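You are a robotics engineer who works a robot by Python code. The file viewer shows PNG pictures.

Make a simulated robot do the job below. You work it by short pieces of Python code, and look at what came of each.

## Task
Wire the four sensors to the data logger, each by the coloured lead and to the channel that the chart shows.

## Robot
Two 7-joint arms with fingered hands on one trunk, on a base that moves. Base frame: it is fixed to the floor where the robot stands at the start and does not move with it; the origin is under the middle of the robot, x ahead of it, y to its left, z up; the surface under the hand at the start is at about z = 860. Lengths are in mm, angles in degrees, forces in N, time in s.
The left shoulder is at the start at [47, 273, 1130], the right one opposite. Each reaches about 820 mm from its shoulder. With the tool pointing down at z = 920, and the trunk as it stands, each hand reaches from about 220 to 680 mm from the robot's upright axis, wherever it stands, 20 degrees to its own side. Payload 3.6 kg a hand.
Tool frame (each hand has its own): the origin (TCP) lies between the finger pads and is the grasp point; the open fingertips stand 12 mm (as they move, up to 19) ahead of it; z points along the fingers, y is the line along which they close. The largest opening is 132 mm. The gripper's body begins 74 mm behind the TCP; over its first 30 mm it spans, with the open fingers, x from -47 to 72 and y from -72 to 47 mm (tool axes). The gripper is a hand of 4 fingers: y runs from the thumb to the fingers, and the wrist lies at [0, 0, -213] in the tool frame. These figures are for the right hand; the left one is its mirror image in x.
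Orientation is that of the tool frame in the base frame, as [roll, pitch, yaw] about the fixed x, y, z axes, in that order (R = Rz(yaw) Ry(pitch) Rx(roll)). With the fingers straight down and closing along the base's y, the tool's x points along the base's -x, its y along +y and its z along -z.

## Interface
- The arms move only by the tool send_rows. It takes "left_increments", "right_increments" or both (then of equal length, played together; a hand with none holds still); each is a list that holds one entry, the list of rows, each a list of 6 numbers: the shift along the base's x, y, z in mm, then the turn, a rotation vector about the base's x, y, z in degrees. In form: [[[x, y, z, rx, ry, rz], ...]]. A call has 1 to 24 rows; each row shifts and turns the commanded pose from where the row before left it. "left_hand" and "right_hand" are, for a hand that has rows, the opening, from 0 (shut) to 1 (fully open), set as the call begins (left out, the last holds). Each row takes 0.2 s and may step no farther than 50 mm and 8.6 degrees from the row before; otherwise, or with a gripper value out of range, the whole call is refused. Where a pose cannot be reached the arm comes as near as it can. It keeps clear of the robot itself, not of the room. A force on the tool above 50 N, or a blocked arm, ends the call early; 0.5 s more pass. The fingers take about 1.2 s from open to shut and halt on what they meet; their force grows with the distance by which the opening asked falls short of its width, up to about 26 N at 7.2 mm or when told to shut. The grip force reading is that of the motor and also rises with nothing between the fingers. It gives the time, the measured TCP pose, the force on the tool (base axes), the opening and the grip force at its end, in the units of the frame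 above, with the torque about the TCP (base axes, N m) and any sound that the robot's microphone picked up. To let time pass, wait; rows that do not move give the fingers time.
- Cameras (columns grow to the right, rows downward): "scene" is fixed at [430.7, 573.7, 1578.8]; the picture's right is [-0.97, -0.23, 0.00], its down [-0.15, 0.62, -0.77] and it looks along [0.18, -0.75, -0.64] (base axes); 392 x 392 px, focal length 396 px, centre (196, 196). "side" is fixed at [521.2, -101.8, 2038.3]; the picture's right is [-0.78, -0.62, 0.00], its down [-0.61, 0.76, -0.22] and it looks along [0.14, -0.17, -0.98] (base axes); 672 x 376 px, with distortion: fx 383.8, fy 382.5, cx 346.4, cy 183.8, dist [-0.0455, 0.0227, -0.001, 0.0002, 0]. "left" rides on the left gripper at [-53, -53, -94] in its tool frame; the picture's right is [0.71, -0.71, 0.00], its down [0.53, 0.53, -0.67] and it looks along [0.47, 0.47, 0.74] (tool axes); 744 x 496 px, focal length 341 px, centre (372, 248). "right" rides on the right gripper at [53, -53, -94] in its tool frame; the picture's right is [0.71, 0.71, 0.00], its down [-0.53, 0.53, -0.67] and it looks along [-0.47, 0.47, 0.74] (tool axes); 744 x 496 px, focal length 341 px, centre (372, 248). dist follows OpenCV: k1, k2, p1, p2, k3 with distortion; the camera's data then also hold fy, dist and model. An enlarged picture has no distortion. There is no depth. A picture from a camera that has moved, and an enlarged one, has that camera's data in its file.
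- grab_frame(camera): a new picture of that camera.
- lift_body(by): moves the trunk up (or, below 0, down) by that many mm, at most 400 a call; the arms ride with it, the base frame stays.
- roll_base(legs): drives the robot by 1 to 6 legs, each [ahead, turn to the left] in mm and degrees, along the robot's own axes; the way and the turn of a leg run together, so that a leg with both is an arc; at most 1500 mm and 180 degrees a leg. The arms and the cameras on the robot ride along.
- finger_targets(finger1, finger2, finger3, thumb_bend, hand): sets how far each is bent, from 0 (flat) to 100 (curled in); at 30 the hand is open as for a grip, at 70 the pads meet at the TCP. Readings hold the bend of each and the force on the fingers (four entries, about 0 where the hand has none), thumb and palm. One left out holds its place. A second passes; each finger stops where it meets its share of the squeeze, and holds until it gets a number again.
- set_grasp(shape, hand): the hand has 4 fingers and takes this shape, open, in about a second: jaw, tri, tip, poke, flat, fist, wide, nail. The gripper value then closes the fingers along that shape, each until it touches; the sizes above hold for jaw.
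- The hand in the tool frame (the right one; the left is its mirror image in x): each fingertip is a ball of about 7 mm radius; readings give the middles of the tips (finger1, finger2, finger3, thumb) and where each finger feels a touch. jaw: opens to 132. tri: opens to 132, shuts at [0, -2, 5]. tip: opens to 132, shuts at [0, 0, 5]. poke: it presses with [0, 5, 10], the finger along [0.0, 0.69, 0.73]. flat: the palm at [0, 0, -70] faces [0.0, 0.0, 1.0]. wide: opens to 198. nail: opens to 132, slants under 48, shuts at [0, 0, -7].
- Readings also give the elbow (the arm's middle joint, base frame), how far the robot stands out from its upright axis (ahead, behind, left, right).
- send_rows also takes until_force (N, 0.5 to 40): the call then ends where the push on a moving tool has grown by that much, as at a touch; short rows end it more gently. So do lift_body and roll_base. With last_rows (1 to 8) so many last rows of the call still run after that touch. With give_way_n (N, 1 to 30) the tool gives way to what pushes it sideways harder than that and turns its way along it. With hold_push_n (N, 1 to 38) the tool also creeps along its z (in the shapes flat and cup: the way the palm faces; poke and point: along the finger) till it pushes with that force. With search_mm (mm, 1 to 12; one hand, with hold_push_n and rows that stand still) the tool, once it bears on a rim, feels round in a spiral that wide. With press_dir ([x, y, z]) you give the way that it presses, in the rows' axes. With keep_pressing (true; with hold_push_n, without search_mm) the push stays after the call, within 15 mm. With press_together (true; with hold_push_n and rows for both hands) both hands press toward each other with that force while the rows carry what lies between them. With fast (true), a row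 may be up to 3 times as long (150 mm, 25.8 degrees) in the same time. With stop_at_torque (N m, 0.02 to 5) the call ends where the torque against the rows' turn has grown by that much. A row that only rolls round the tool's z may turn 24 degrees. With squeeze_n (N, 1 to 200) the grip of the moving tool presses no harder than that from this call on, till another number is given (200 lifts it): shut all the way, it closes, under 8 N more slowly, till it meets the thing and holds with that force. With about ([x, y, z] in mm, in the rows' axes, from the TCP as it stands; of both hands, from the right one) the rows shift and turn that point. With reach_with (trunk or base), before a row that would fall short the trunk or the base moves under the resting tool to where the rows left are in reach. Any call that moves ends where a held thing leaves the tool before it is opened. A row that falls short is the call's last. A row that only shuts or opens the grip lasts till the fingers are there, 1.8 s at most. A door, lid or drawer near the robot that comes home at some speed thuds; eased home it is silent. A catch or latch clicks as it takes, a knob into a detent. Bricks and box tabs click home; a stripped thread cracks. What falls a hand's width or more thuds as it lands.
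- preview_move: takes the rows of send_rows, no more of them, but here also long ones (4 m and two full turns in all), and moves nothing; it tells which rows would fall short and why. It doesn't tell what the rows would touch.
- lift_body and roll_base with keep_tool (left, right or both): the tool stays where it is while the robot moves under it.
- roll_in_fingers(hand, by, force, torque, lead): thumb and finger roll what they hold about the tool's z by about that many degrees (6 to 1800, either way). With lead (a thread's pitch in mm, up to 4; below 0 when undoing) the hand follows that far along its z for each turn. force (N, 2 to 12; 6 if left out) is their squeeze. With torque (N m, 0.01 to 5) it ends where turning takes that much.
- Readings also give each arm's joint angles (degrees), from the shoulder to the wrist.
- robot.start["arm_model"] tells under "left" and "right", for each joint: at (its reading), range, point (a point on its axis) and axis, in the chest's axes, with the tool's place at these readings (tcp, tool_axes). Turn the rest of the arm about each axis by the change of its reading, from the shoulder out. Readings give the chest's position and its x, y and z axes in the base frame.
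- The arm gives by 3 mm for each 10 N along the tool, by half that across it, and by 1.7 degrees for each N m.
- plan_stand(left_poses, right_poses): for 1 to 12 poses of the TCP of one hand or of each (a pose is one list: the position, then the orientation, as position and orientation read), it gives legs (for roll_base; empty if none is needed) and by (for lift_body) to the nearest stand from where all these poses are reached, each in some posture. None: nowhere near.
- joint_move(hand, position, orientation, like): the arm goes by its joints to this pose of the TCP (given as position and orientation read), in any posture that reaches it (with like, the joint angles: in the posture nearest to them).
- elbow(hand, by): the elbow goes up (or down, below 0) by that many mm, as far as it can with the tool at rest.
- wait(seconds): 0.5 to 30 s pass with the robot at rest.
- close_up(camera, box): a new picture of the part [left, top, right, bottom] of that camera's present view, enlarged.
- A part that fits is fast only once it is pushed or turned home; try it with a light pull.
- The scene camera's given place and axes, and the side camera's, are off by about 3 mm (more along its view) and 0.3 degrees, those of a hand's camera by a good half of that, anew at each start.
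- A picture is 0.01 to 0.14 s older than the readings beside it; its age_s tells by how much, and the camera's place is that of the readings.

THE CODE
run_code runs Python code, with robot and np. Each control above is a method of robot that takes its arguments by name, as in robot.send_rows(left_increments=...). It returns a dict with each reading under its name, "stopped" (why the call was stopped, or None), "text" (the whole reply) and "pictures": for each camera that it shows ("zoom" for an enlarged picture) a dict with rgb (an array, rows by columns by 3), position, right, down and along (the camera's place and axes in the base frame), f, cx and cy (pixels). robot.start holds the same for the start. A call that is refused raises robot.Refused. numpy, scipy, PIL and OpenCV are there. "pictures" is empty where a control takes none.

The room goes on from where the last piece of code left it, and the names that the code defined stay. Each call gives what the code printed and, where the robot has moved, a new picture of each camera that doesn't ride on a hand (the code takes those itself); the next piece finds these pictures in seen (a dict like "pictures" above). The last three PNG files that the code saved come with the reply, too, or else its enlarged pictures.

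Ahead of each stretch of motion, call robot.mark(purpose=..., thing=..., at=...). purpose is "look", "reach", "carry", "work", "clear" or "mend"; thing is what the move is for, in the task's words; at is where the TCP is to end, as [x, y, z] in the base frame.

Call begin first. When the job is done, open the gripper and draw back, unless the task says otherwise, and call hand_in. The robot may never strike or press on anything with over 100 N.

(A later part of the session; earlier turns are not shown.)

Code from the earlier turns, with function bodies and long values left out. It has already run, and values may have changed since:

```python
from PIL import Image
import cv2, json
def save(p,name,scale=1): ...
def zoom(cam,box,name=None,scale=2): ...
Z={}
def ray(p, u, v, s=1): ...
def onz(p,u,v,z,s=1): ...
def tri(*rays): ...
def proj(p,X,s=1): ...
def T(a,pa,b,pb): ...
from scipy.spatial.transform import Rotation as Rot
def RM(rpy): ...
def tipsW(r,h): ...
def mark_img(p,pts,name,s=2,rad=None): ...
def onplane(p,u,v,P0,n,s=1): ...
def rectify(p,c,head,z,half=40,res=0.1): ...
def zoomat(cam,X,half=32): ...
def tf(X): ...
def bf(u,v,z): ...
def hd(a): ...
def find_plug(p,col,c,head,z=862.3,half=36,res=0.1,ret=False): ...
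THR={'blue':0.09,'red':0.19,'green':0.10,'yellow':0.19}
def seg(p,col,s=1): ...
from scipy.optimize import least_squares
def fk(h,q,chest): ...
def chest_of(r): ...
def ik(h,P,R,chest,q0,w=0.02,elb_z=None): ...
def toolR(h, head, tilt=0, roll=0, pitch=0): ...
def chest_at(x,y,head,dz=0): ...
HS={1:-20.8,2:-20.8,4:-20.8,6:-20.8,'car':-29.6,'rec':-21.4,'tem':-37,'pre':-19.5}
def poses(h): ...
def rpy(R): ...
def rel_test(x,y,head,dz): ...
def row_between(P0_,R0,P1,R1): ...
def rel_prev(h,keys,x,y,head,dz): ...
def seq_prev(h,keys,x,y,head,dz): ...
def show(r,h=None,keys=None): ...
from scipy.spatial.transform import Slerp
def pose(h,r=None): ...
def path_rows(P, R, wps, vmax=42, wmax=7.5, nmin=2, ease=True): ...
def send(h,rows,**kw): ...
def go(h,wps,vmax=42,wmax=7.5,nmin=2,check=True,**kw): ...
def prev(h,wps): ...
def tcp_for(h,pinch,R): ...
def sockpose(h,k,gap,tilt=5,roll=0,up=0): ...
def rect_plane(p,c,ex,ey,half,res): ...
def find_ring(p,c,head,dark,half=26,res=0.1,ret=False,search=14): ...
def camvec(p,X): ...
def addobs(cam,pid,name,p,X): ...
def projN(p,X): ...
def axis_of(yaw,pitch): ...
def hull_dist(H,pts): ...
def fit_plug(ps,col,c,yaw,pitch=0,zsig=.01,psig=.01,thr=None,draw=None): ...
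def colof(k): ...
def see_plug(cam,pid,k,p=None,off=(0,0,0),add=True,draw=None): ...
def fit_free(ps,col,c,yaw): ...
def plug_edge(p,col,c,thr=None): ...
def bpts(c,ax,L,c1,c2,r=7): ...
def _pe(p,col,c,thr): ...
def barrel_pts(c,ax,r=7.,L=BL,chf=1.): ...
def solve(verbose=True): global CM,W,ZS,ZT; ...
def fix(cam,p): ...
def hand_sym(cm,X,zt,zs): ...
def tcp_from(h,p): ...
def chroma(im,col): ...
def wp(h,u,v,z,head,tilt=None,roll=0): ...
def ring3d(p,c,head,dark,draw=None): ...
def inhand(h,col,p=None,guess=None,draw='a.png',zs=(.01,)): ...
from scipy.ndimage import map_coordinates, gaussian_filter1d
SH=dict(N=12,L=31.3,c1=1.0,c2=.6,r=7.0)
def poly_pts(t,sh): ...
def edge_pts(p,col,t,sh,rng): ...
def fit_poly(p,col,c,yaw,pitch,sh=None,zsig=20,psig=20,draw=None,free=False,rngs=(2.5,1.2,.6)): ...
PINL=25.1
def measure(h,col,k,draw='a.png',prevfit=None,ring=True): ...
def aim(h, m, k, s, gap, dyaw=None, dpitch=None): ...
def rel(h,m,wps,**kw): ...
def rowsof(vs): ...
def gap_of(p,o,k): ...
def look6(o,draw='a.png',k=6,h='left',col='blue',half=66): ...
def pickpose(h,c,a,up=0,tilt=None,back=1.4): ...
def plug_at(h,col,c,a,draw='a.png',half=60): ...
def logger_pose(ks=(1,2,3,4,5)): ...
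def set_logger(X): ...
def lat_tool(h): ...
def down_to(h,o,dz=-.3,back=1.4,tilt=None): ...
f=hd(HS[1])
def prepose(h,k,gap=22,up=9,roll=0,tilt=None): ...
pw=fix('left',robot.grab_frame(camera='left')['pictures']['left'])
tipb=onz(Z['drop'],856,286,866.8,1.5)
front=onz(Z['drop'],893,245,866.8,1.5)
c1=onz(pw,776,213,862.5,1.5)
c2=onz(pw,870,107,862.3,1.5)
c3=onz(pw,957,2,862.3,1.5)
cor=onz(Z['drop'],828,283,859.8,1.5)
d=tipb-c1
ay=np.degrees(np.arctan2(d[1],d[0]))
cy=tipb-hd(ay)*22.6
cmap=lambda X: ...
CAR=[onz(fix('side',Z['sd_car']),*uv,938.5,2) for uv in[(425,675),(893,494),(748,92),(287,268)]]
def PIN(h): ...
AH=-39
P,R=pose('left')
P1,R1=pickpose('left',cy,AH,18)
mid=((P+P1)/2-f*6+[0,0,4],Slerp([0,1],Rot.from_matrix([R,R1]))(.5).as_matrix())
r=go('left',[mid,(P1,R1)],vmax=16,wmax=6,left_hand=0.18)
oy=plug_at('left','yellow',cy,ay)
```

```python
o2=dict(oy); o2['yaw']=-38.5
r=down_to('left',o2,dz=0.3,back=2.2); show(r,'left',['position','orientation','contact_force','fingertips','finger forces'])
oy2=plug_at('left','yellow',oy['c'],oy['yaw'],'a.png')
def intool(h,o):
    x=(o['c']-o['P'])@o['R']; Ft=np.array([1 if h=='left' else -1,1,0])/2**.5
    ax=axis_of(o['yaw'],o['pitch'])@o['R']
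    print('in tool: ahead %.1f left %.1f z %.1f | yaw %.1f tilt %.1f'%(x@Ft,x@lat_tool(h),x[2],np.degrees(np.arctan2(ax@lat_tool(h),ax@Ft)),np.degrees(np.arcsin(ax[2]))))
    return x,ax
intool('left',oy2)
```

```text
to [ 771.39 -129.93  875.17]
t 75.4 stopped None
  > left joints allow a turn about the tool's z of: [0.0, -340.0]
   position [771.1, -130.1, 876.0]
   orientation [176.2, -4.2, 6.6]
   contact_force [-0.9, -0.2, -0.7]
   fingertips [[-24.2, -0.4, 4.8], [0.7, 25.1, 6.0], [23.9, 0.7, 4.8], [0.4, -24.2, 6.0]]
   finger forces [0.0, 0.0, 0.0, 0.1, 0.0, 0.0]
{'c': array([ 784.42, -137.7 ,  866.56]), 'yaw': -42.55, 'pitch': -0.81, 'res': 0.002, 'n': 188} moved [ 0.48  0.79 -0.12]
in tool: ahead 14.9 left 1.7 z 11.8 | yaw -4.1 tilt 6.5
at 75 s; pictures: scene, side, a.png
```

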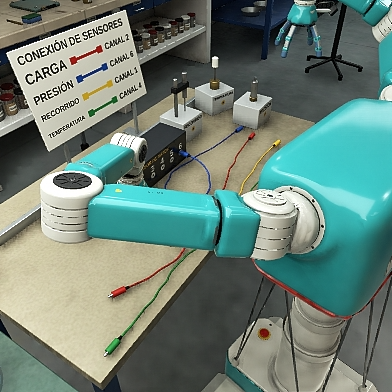

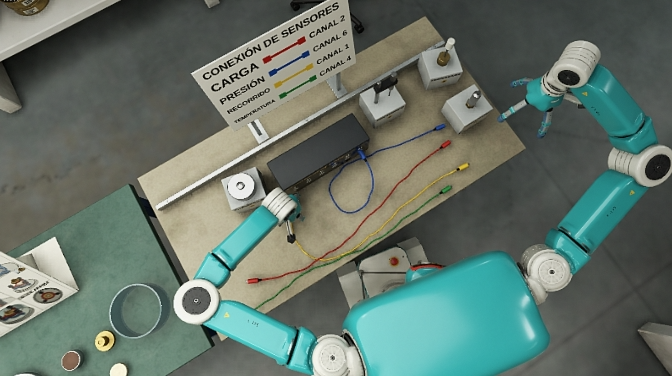

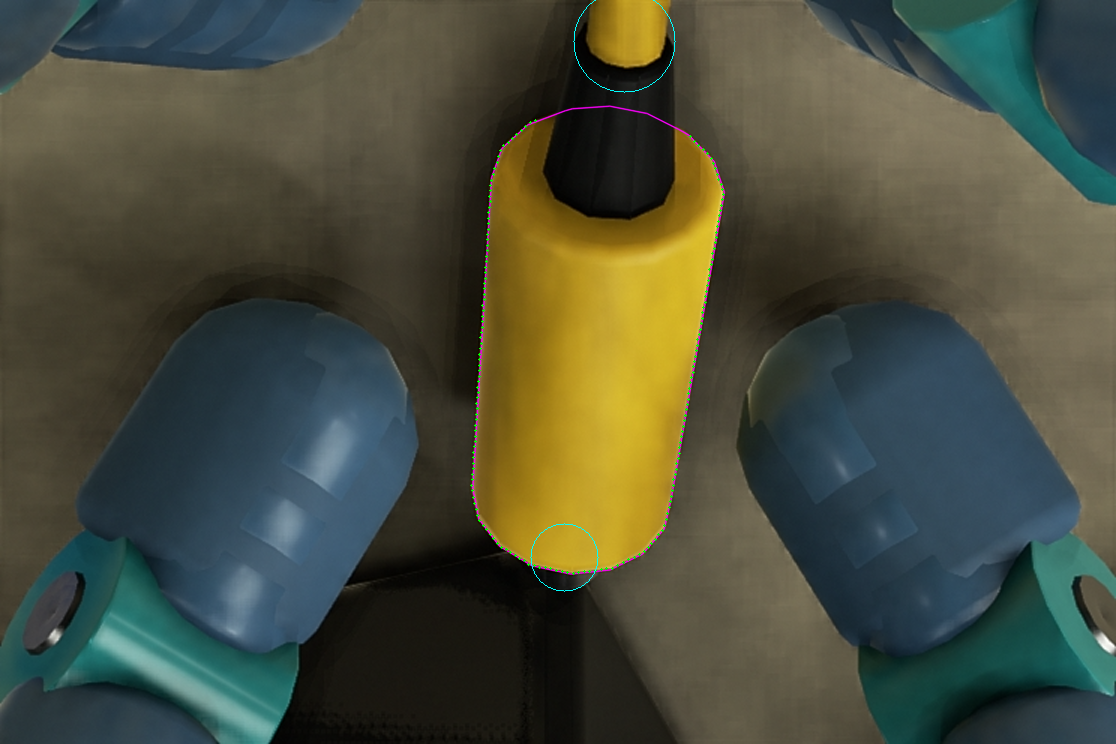

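```python
r=send('left',rowsof([[0,0,-1.8]]))
r=send('left',rowsof([[0,0,0]]),left_hand=0,squeeze_n=12); show(r,'left')
p=fix('left',zoomat('left',oy2['c'],66)); save(p,'a.png',1.5); Z['g4']=p
```

```text
t 76.8 stopped None
  > left_mean force: [-0.18, 0.39, 1.57]
  > left_touch: [-, [4.1, 12.6, 7.6], [14.4, 2.8, 7.5], [-4.4, -15.2, 12.0]]
  > right_mean force: [0.05, 0.1, -0.38]
  > left joints allow a turn about the tool's z of: [0.0, -340.0]
   position [772.3, -129.9, 875.0]
   orientation [176.1, -4.1, 6.5]
   contact_force [0.7, 0.6, 1.7]
   torque [0.03, 0.02, -0.01]
   opening 17.7
   grasp_force 0.1
   shape wide
   bend [64.0, 64.0, 63.0, 65.0]
   finger forces [0.0, 1.3, 1.1, 0.0, 0.8, 0.0]
   fingertips [[-16.1, 0.3, 5.0], [0.2, 16.7, 5.6], [18.0, 0.0, 6.4], [-0.5, -14.6, 4.7]]
   joint angles [87.8, 68.9, -88.2, 113.6, -90.4, 71.0, -170.5]
   elbow [728.3, 162.5, 1166.7]
at 77 s; pictures: scene, side, a.png
```

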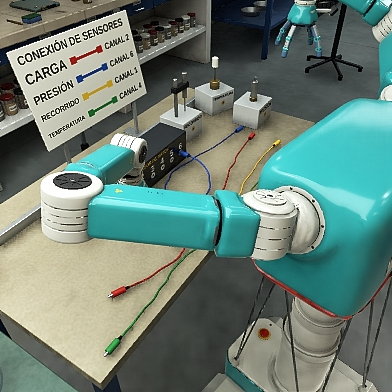

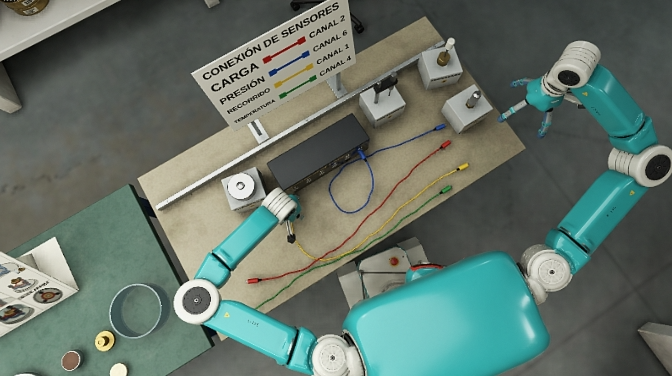

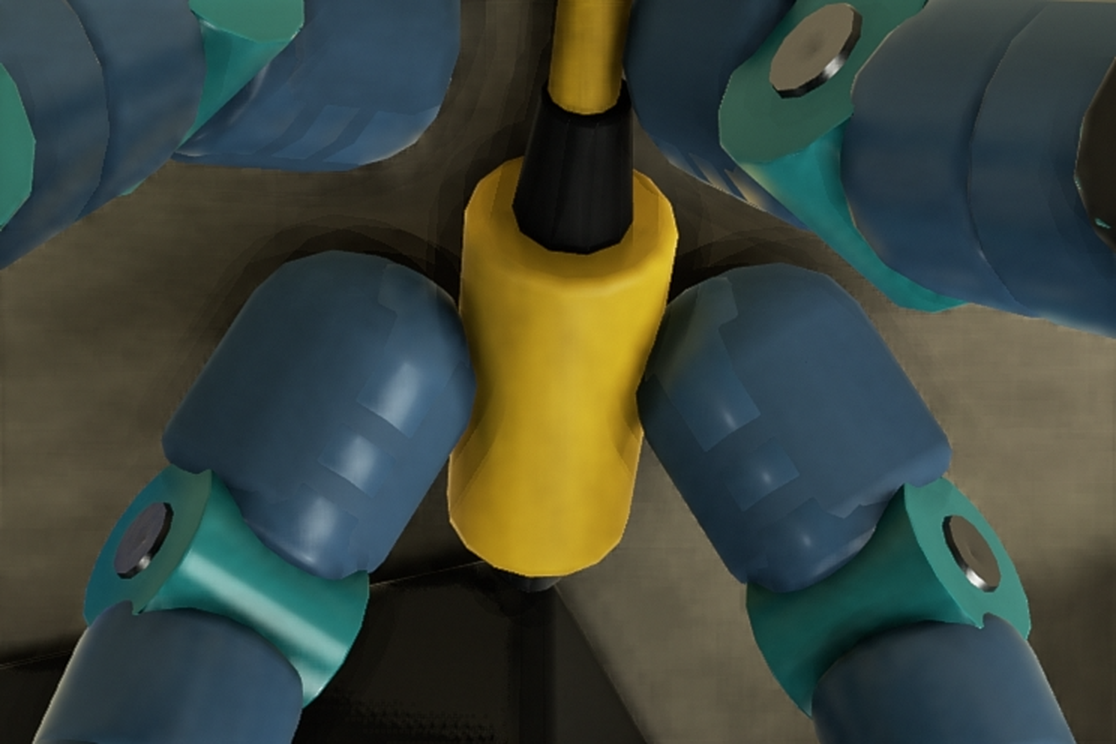

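```python
r=send('left',rowsof([[0,0,.6],[0,0,0],[0,0,0],[0,0,0]])); show(r,'left')
p=fix('left',zoomat('left',oy2['c'],66)); save(p,'a.png',1.5); Z['g4']=p
```

```text
t 77.8 stopped None
  > left_mean force: [0.1, 0.15, 0.11]
  > left_touch: [[-6.1, -3.6, 6.2], [3.1, 11.2, 6.2], [11.5, 3.4, 5.9], [-3.3, -7.2, 5.5]]
  > right_mean force: [-0.07, -0.15, 0.39]
  > left joints allow a turn about the tool's z of: [0.0, -340.0]
   position [771.6, -129.5, 875.3]
   orientation [176.1, -4.1, 6.5]
   contact_force [-0.1, -1.0, 0.3]
   torque [-0.03, -0.02, 0.01]
   opening 12.3
   grasp_force 11.8
   shape wide
   bend [69.0, 66.0, 66.0, 67.0]
   finger forces [7.4, 10.3, 9.9, 0.1, 8.5, 0.0]
   fingertips [[-10.4, 0.3, 3.9], [0.6, 14.0, 4.7], [15.3, -0.5, 4.1], [0.1, -10.6, 5.0]]
   joint angles [87.8, 69.0, -88.1, 113.8, -90.4, 71.0, -170.4]
   elbow [734.2, 163.0, 1164.0]
at 78 s; pictures: scene, side, a.png
```

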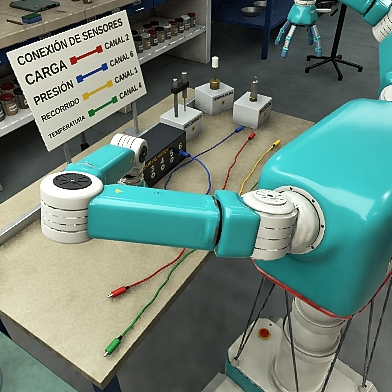

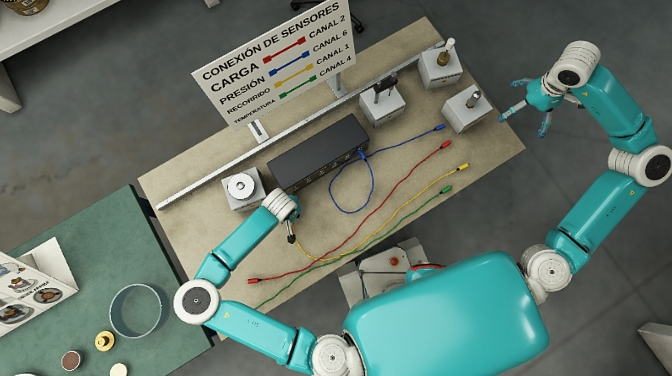

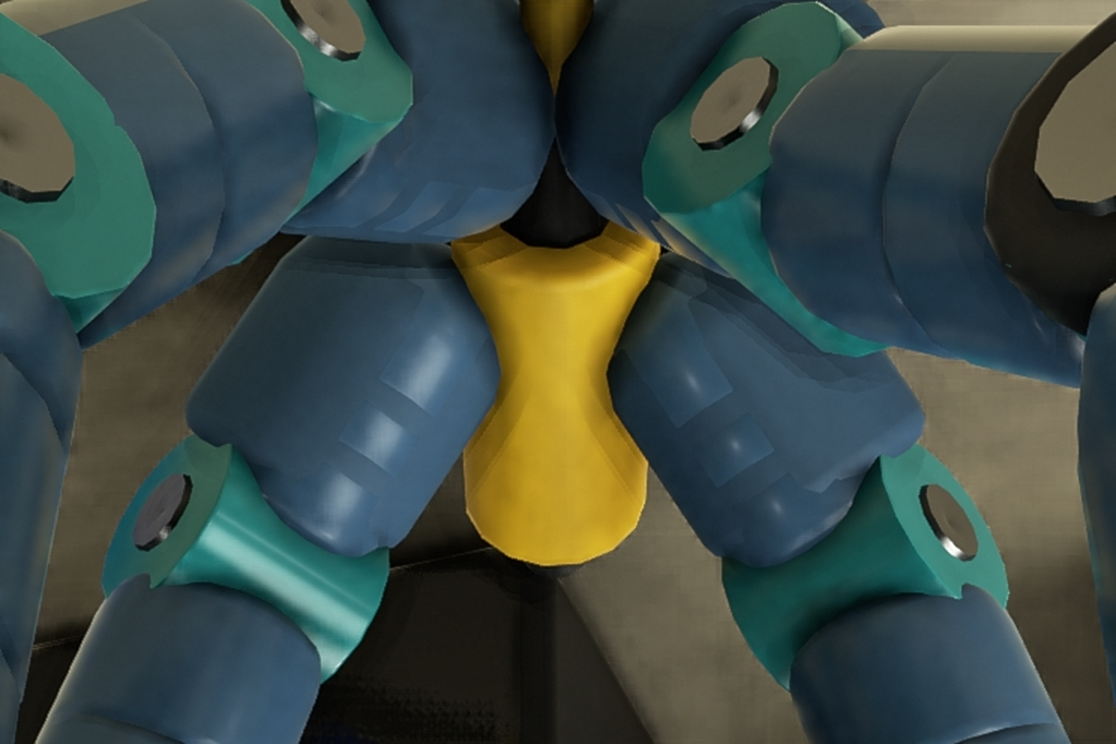

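```python
RB={'r':3.95}
def collar_pts(p,col,t,rng,rb=None,span=55):
    rb=rb or RB['r']; ax=axis_of(t[3],t[4]); c=t[:3]-ax*SH['L']/2
    v=p['position']-c; e1=v-ax*(v@ax); e1/=np.linalg.norm(e1); e2=np.cross(ax,e1)
    f_=np.asarray(p['rgb']).astype(np.float32); g=chroma(p['rgb'],col); rs=np.arange(-rng-.6,rng+.6,.03); out=[]
    for a in np.radians(np.arange(-span,span+1,5.)):
        d=np.cos(a)*e1+np.sin(a)*e2; X=projN(p,c+(rb+rs)[:,None]*d); co=[X[:,1]-.5,X[:,0]-.5]
        br=gaussian_filter1d(map_coordinates(f_.max(2),co,order=1,mode='nearest'),2); gg=map_coordinates(g,co,order=1,mode='nearest')
        dd=np.gradient(np.log(br+10)); dd[:20]=0; dd[-20:]=0; i=dd.argmax()
        if gg[i+15]>THR[col] and br[i-15]<45 and gg[i-15]<.06: out.append(X[i])
    return np.array(out).reshape(-1,2)
def collar_res(p,t,e,rb=None):
    ax=axis_of(t[3],t[4]); c=t[:3]-ax*SH['L']/2; out=[]
    for u in e:
        X=onplane(p,u[0],u[1],c,ax); out.append(np.linalg.norm(X-c)-(rb or RB['r']))
    return np.array(out)
t=np.array([*oy2['c'],oy2['yaw'],oy2['pitch'],oy2['roll']]); e=collar_pts(oy2['p'],'yellow',t,1); rs=collar_res(oy2['p'],t,e); print(len(e),rs.mean(),rs.std()); RB['r']+=float(np.median(rs))
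def fit_held(p,col,c,yaw,pitch,draw=None,rngs=(2.5,1.2,.5),smax=None):
    c=np.array(c,float); t=np.array([*c,yaw,pitch,0.])
    for it,rng in enumerate(rngs):
        e,ppm=edge_pts(p,col,t,SH,rng); ax=axis_of(t[3],t[4])
        a,b=projN(p,t[:3]),projN(p,t[:3]+ax*15); e=e[(e-a)@(b-a)/((b-a)@(b-a))>.35]   # the front part only
        e2=collar_pts(p,col,t,rng); best=None
        def f_(x): return np.concatenate([hull_dist(projN(p,poly_pts(x,SH)),e)/ppm/.05,collar_res(p,x,e2)/.08,[(x[2]-c[2])/(1.5 if it else .3),(x[4]-pitch)/8]])
        for roll in (np.arange(0,22,5.5) if it==len(rngs)-1 else [t[5]]):
            s=least_squares(f_,[*t[:5],roll],loss='soft_l1',f_scale=2,max_nfev=30); s=least_squares(f_,s.x,loss='cauchy',f_scale=1.5,max_nfev=30)
            if best is None or s.cost<best.cost: best=s
        t=best.x
    if draw:
        im=cv2.resize(np.asarray(p['rgb']).astype(np.uint8),None,fx=1.5,fy=1.5,interpolation=cv2.INTER_CUBIC); ax=axis_of(t[3],t[4])
        H=cv2.convexHull((projN(p,poly_pts(t,SH))*1.5*16).astype(np.int32)); cv2.polylines(im,[H],True,(255,0,255),1,cv2.LINE_AA,4)
        for u in np.vstack([e,e2])*1.5: cv2.circle(im,(int(u[0]),int(u[1])),1,(0,255,0),-1)
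        u=projN(p,t[:3]+ax*22.6)*1.5; cv2.circle(im,(int(u[0]),int(u[1])),int(2.5*1.5*p['f']/((t[:3]+ax*22.6-p['position'])@p['along'])),(0,255,255),1)
        Image.fromarray(im).save(draw)
    return dict(c=t[:3],yaw=round(float(t[3]),2),pitch=round(float(t[4]),2),roll=round(float(t[5]),1),res=round(float(np.median(np.abs(best.fun[:-2]))*.05),3),n=(len(e),len(e2)))
print('check on the free plug',fit_held(oy2['p'],'yellow',oy2['c'],oy2['yaw'],0),oy2['c'],oy2['yaw'],oy2['pitch'])
P,R=tcp_from('left',robot.grab_frame(camera='left')['pictures']['left'])
og=fit_held(Z['g4'],'yellow',P+R@np.array([9.5,9,8.5]),-38.5,0,'a.png'); og.update(P=P,R=R); print(og['c'],og['yaw'],og['pitch'],og['res'],og['n']); inh=intool('left',og)
```

```text
23 -0.03391905062879875 0.049986410452753295
check on the free plug {'c': array([ 784.07, -137.42,  866.93]), 'yaw': -42.53, 'pitch': -1.06, 'roll': 0.1, 'res': 0.013, 'n': (84, 23)} [ 784.42 -137.7   866.56] -42.55 -0.81
[ 783.27 -138.51  867.82] -38.1 -1.78 0.015 (59, 23)
in tool: ahead 14.9 left 0.2 z 8.0 | yaw 0.5 tilt 7.5
at 78 s; pictures: a.png
```

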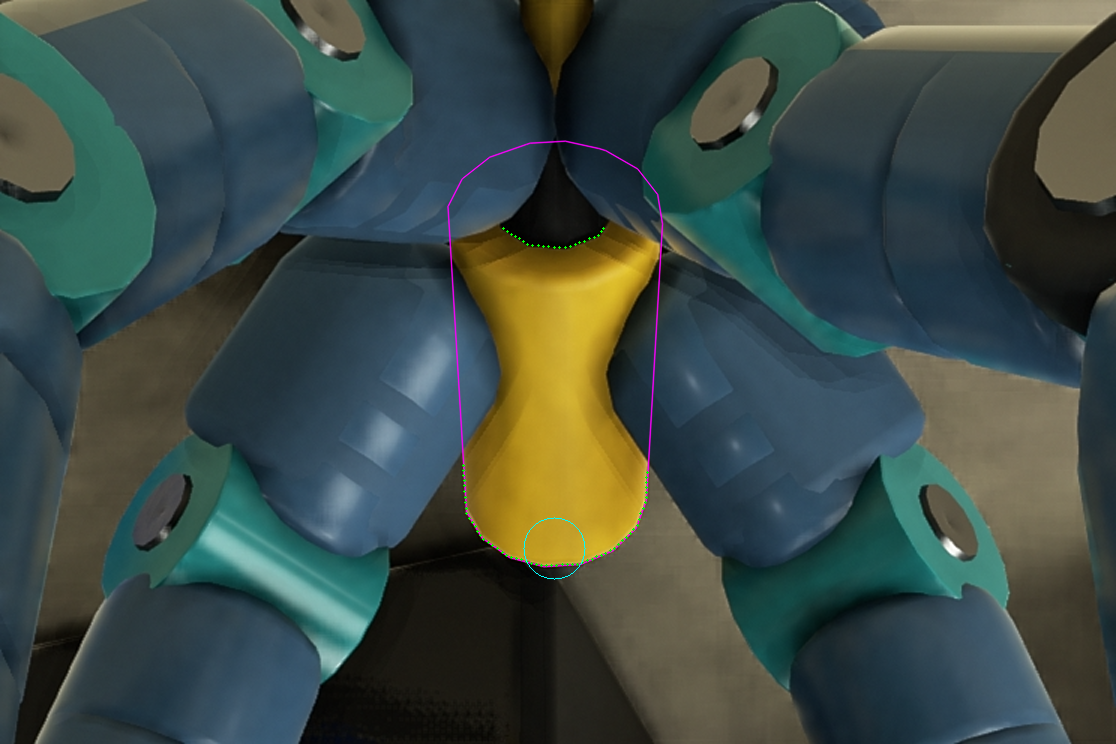

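```python
import inspect
print(W,HS,inh,og if not isinstance(og,dict) else {k:v for k,v in og.items() if np.size(v)<10})
```

```text
{1: array([ 793.86, -189.88,  899.53]), 2: array([ 778.68, -233.36,  899.53]), 3: array([ 763.5 , -276.83,  899.53]), 4: array([ 748.32, -320.31,  899.53]), 5: array([ 733.13, -363.79,  899.53]), 6: array([ 717.95, -407.27,  899.53]), 'car': array([864.1 , -67.64, 899.55]), 'rec': array([ 713.86, -555.33,  899.51]), 'tem': array([ 650.85, -765.18,  899.52]), 'pre': array([ 490.5 , -711.63,  899.51]), 'yellowL': array([777.58, 106.65, 866.63]), 'redL': array([730.25, 112.01, 866.58]), 'greenL': array([682.89, 223.64, 866.62]), 'blueR': array([ 620.73, -630.95,  866.65]), 'redR': array([ 520.93, -605.62,  866.6 ]), 'yellowR': array([ 441.96, -559.39,  866.58]), 'greenR': array([ 434.07, -484.54,  866.61]), 'blueL': array([834.93,  88.2 , 866.62])} {1: -19.248438782069954, 2: -19.248438782069954, 4: -19.248438782069954, 6: -19.248438782069954, 'car': -29.6, 'rec': -21.4, 'tem': -37, 'pre': -19.5, 3: -19.248438782069954, 5: -19.248438782069954} (array([10.68, 10.4 ,  8.03]), array([0.71, 0.69, 0.13])) {'c': array([ 783.27, -138.51,  867.82]), 'yaw': -38.1, 'pitch': -1.78, 'roll': 6.9, 'res': 0.015, 'n': (59, 23), 'P': array([ 770.94, -128.9 ,  874.32]), 'R': array([[ 0.99,  0.11,  0.08],
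       [ 0.11, -0.99, -0.06],
       [ 0.07,  0.07, -0.99]])}
at 78 s; pictures: none, as the robot has not moved
```

```python
save(robot.grab_frame(camera='scene')['pictures']['scene'],'a.png',2)
save(robot.grab_frame(camera='side')['pictures']['side'],'b.png',2)
save(robot.grab_frame(camera='left')['pictures']['left'],'c.png',1.5)
```

```text
at 78 s; pictures: a.png, b.png, c.png
```

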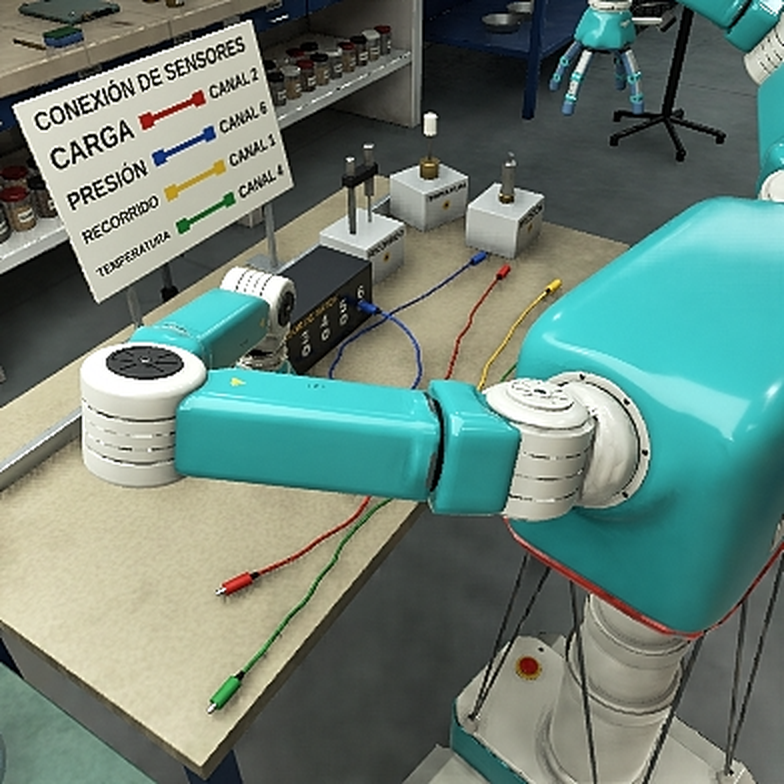

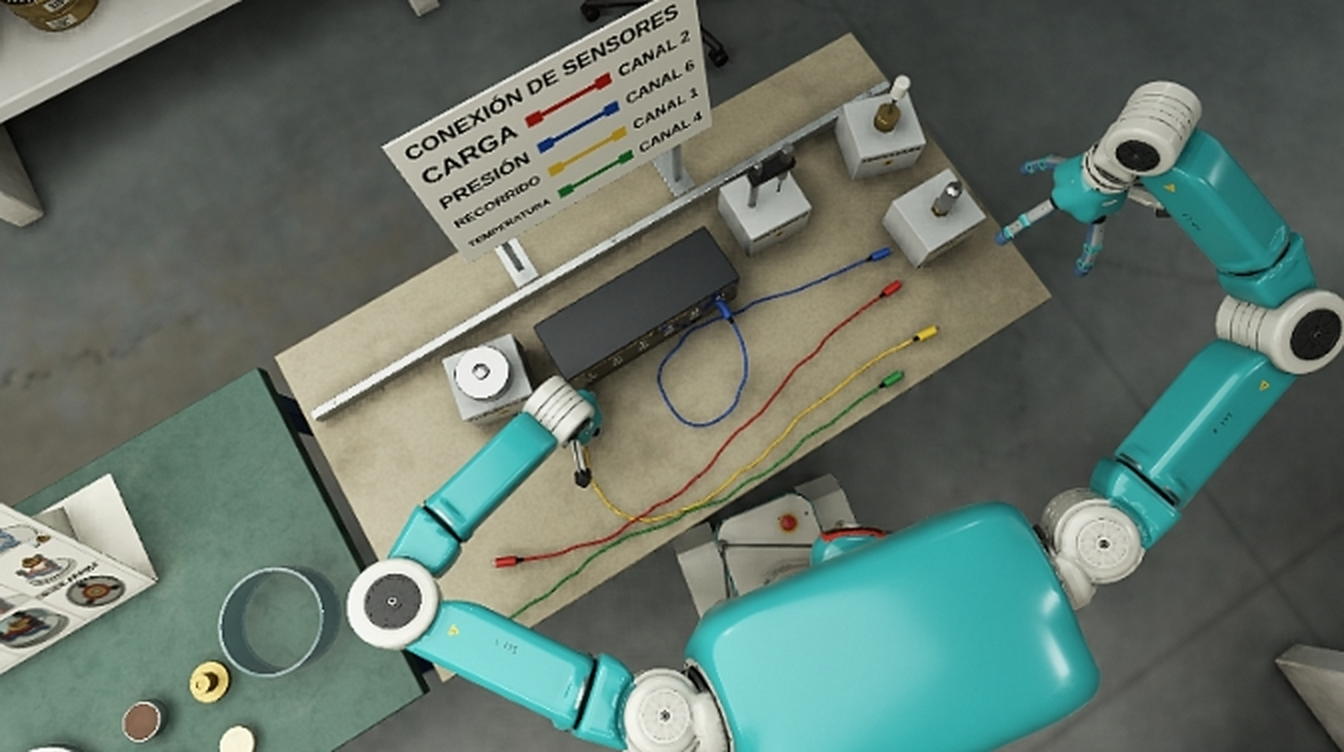

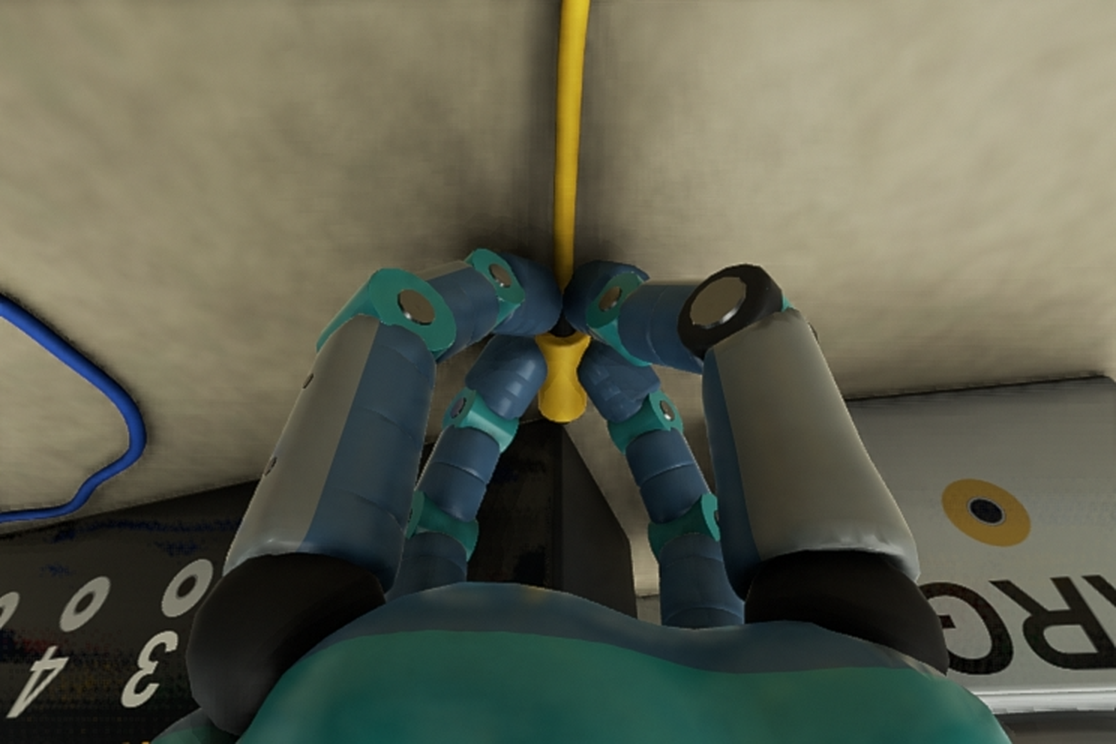

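```python
def held_pose(h,inh,tip,head,pitch=0,roll=0):
    ct,at=inh; at=at/np.linalg.norm(at)
    R0=toolR(h,head,np.degrees(np.arcsin(at[2])),roll,pitch); a=R0@at; b=axis_of(head,pitch)
    R=Rot.from_rotvec(np.cross(a,b)).as_matrix()@R0
    return np.array(tip)-R@(ct+at*PINL),R
def pre_k(h,inh,k,gap=22,up=9,pitch=0,roll=0,dyaw=0):
    return held_pose(h,inh,W[k]-hd(HS[k])*gap+[0,0,up],HS[k]+dyaw,pitch,roll)
def meas4(h,col,k,inh,ring=True,draw='a.png'):
    P,R=pose(h); c=P+R@inh[0]; ax=R@inh[1]
    pf=fix(h,zoomat(h,c+ax*4,62)); P,R=tcp_from(h,pf); c=P+R@inh[0]; ax=R@inh[1]
    o=fit_held(pf,col,c,np.degrees(np.arctan2(ax[1],ax[0])),np.degrees(np.arcsin(ax[2])),draw=draw)
    ax=axis_of(o['yaw'],o['pitch']); tip=o['c']+ax*PINL
    o.update(ax=ax,tip=tip,P=P,R=R,pf=pf); print('plug',{a:o[a] for a in('c','yaw','pitch','res','n')},'tip',tip)
    o['inh']=intool(h,o)
    if ring:
        q=fix(h,zoomat(h,W[k],42)); dark=isinstance(k,int)
        rr=find_ring(q,W[k],HS[k],dark,half=20,search=6); s,e=ring3d(q,W[k],HS[k],dark,'c.png')
        o.update(s_size=s,s_plane=rr[0],rp=q); f,l=hd(HS[k]),hd(HS[k]+90)
        for n,x in(('by size',s),('on plane',rr[0])): print('socket',n,x,'ahead %.2f left %.2f up %.2f'%((x-tip)@f,(x-tip)@l,(x-tip)[2]))
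        print('ring r',rr[1:])
    return o
P,R=pose('left'); 
tip0=P+R@(inh[0]+inh[1]*PINL); print(tf(tip0),tf(W[1]))
w1=held_pose('left',inh,bf(797,122,884),-32,0)
w2=pre_k('left',inh,1,22,9,pitch=2)
print(w1[0],w2[0],prev('left',[w1,w2]))
```

```text
[807.39 133.86 867.95] [810.43  97.33 899.53]
[ 755.09 -140.44  890.01] [ 734.26 -169.12  913.11] every row is in reach
at 78 s; pictures: scene, side
```

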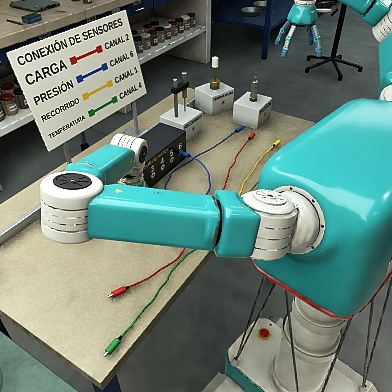

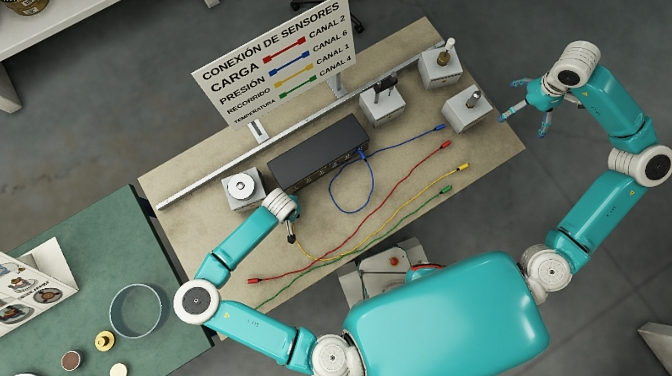

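```python
robot.mark(purpose='carry',thing='yellow lead to channel 1',at=[float(x) for x in pre_k('left',inh,1,0,0)[0]])
r=go('left',[w1,w2],vmax=18); show(r,'left')
m=meas4('left','yellow',1,inh)
save(robot.grab_frame(camera='left')['pictures']['left'],'b.png',1.5)
```

```text
t 79.3 stopped None
  > left_touch: [[-5.6, -3.5, 6.0], [2.8, 11.0, 5.4], [11.9, 3.5, 7.4], [-3.3, -7.0, 6.2]]
  > left joints allow a turn about the tool's z of: [30.0, -310.0]
   position [733.2, -168.5, 911.6]
   orientation [173.6, -7.0, 26.0]
   contact_force [-0.2, -0.1, 0.1]
   torque [-0.02, 0.0, -0.01]
   opening 12.3
   grasp_force 11.6
   shape wide
   bend [69.0, 66.0, 66.0, 67.0]
   finger forces [7.5, 10.7, 10.1, 0.1, 8.7, 0.0]
   fingertips [[-9.3, 0.0, 3.9], [0.6, 14.0, 4.7], [15.3, -0.5, 4.1], [0.1, -10.6, 5.0]]
   joint angles [93.8, 62.9, -85.9, 118.5, -91.9, 77.1, -138.8]
   elbow [736.7, 120.3, 1182.8]
plug {'c': array([ 748.24, -172.3 ,  905.07]), 'yaw': -19.05, 'pitch': 1.33, 'res': 0.018, 'n': (51, 23)} tip [ 771.96 -180.49  905.66]
in tool: ahead 14.2 left 1.2 z 9.2 | yaw 0.2 tilt 8.3
socket by size [ 792.72 -188.83  898.73] ahead 22.35 left -1.03 up -6.92
socket on plane [ 794.06 -189.3   897.88] ahead 23.77 left -1.02 up -7.78
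ring r (np.float64(9.081384680067826), 0.03020448837071399)
at 79 s; pictures: scene, side, a.png, c.png, b.png
```

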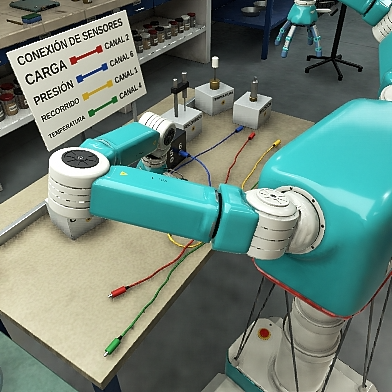

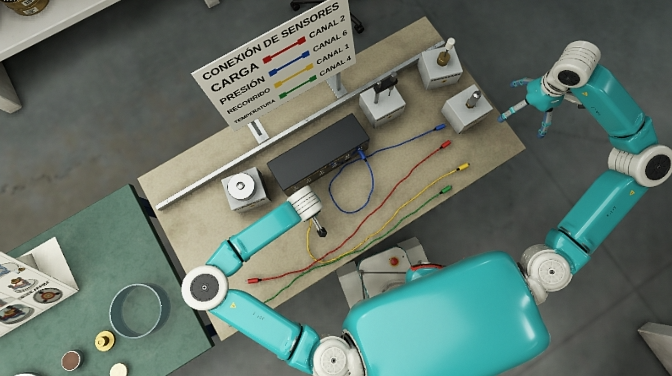

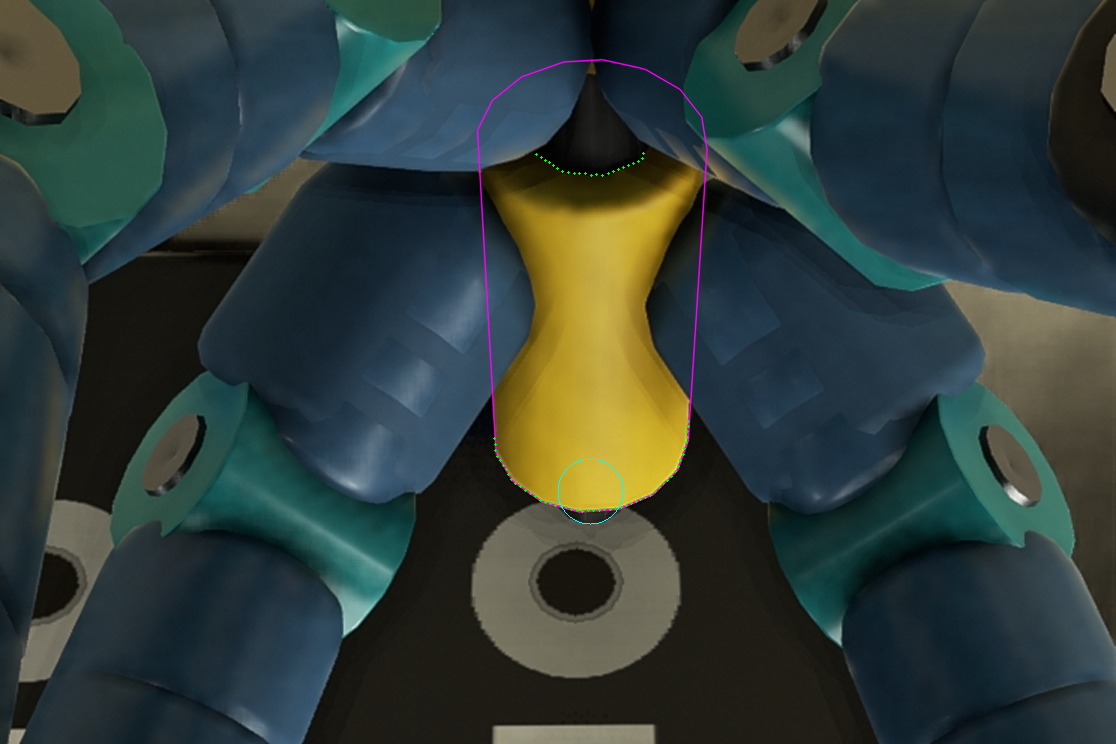

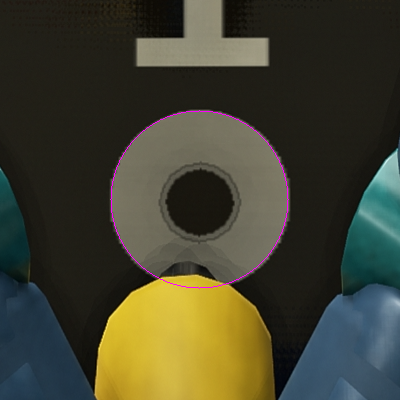

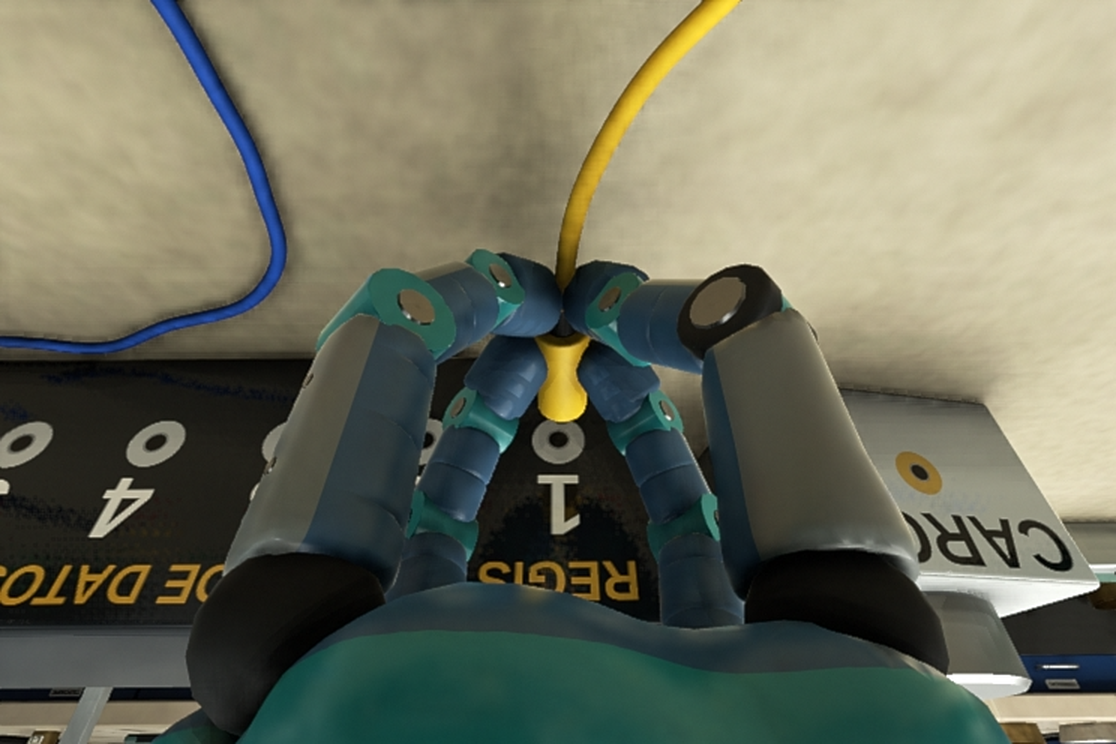

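```python
s1=(m['s_size']+m['s_plane'])/2
tg=aim('left',m,1,s1,4,dpitch=2.5-m['pitch'])
r=rel('left',m,[tg],vmax=8); show(r,'left',['position','orientation','contact_force','finger forces'])
inh=m['inh']; m2=meas4('left','yellow',1,inh)
print('vs s1',(s1-m2['tip'])@hd(HS[1]),(s1-m2['tip'])@hd(HS[1]+90),(s1-m2['tip'])[2])
```

```text
t 80.4 stopped None
  > left_touch: [[-6.0, -3.1, 6.0], [3.4, 11.1, 6.2], [12.0, 3.3, 6.5], [-2.3, -6.6, 6.3]]
  > left joints allow a turn about the tool's z of: [30.0, -310.0]
   position [751.8, -176.9, 905.1]
   orientation [172.5, -7.7, 25.6]
   contact_force [-0.1, 0.1, -0.1]
   finger forces [7.4, 10.7, 10.2, 0.0, 9.0, 0.1]
plug {'c': array([ 766.42, -180.89,  900.82]), 'yaw': -19.39, 'pitch': 2.86, 'res': 0.015, 'n': (55, 23)} tip [ 790.07 -189.21  902.07]
in tool: ahead 14.4 left 1.2 z 9.5 | yaw 0.3 tilt 8.2
socket by size [ 792.3  -188.79  901.71] ahead 1.97 left 1.13 up -0.36
socket on plane [ 794.04 -189.38  900.59] ahead 3.80 left 1.15 up -1.47
ring r (np.float64(9.116566059225825), 0.035834365191727)
vs s1 3.0922400796669143 1.2305867973105904 -3.762348494505659
at 80 s; pictures: scene, side, a.png, c.png
```

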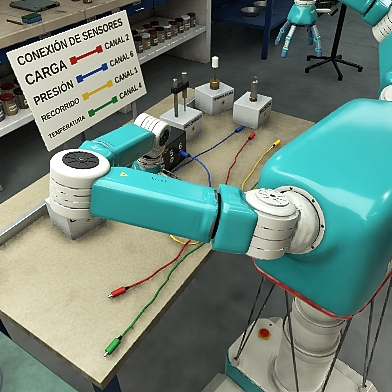

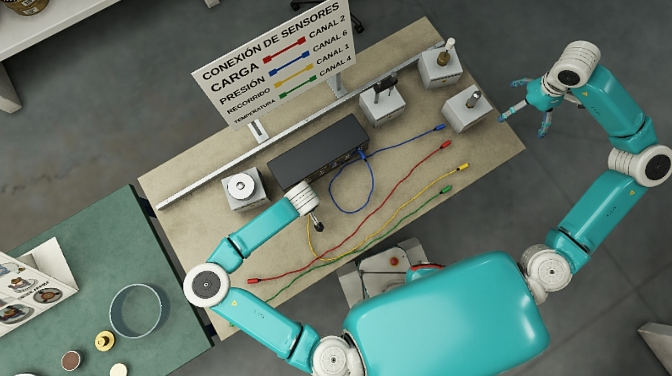

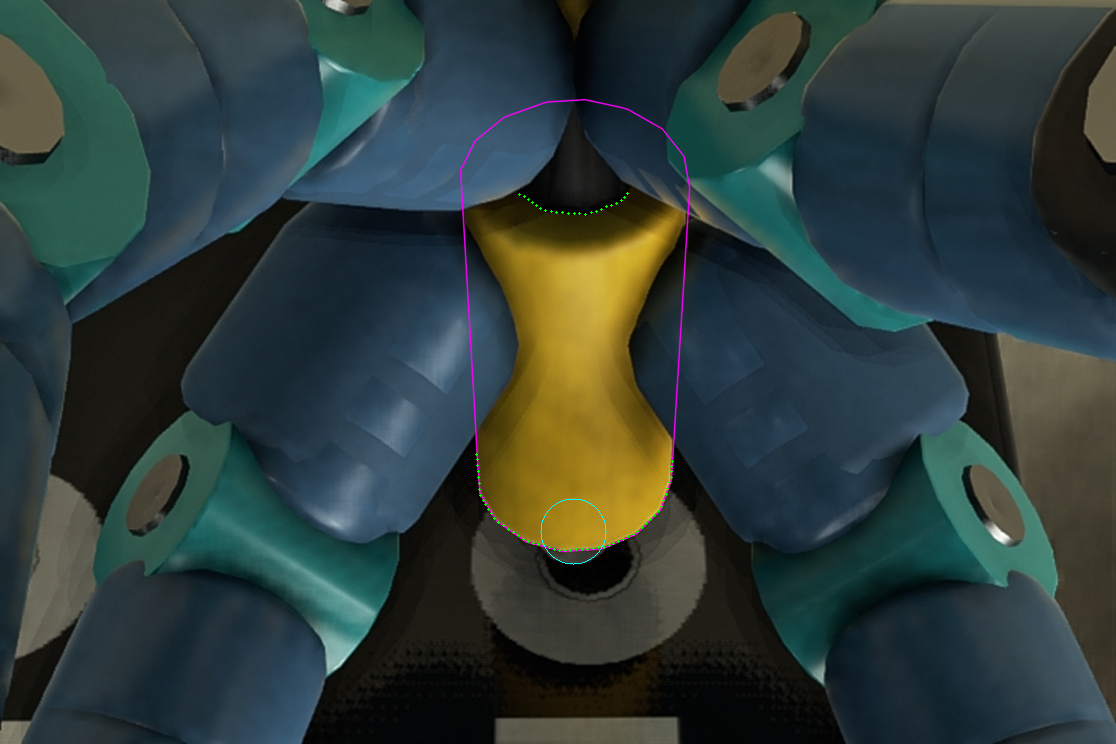

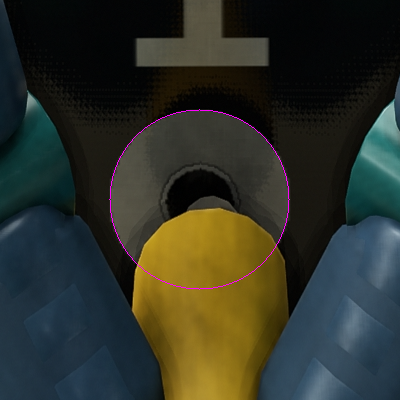

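```python
f,l=hd(HS[1]),hd(HS[1]+90); up=np.array([0,0,1.])
robot.mark(purpose='work',thing='yellow plug into channel 1',at=[float(x) for x in pose('left')[0]+f*12.5+l-up])
r=send('left',rowsof([l*1.0-up*.9+f*.5]+[f*1.6]*8),until_force=5.5); show(r,'left',['position','orientation','contact_force','torque','finger forces'])
print('along',np.array(r['left_contact_force'])@f)
inh=m2['inh']; m3=meas4('left','yellow',1,inh,ring=False); print(gap_of(m3['pf'],m3,1))
save(robot.grab_frame(camera='left')['pictures']['left'],'b.png',1.5)
```

```text
t 82.3 stopped stopped in row 7 (left hand): the force on the tool changed by as much as was asked; the commanded pose now lies on the row's line, as far along as the tool got
  > left_touch: [[-6.3, -3.6, 8.3], [3.2, 12.4, 7.2], [11.7, 2.9, 7.3], [-1.4, -6.1, 5.4]]
  > left joints allow a turn about the tool's z of: [30.0, -310.0]
  > stopped in row 7 (left hand): the force on the tool changed by as much as was asked; the commanded pose now lies on the row's line, as far along as the tool got
   position [756.7, -177.1, 902.0]
   orientation [172.6, -7.7, 25.5]
   contact_force [-2.6, -0.1, -0.1]
   torque [0.01, -0.02, 0.01]
   finger forces [8.7, 13.2, 11.3, 0.0, 8.9, 0.1]
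along -2.421688317291724
plug {'c': array([ 771.37, -181.91,  897.32]), 'yaw': -19.77, 'pitch': 6.75, 'res': 0.012, 'n': (59, 8)} tip [ 794.82 -190.34  900.27]
in tool: ahead 14.3 left 1.1 z 9.2 | yaw 0.1 tilt 4.0
(7.0, 1.01)
at 82 s; pictures: scene, side, a.png, b.png
```

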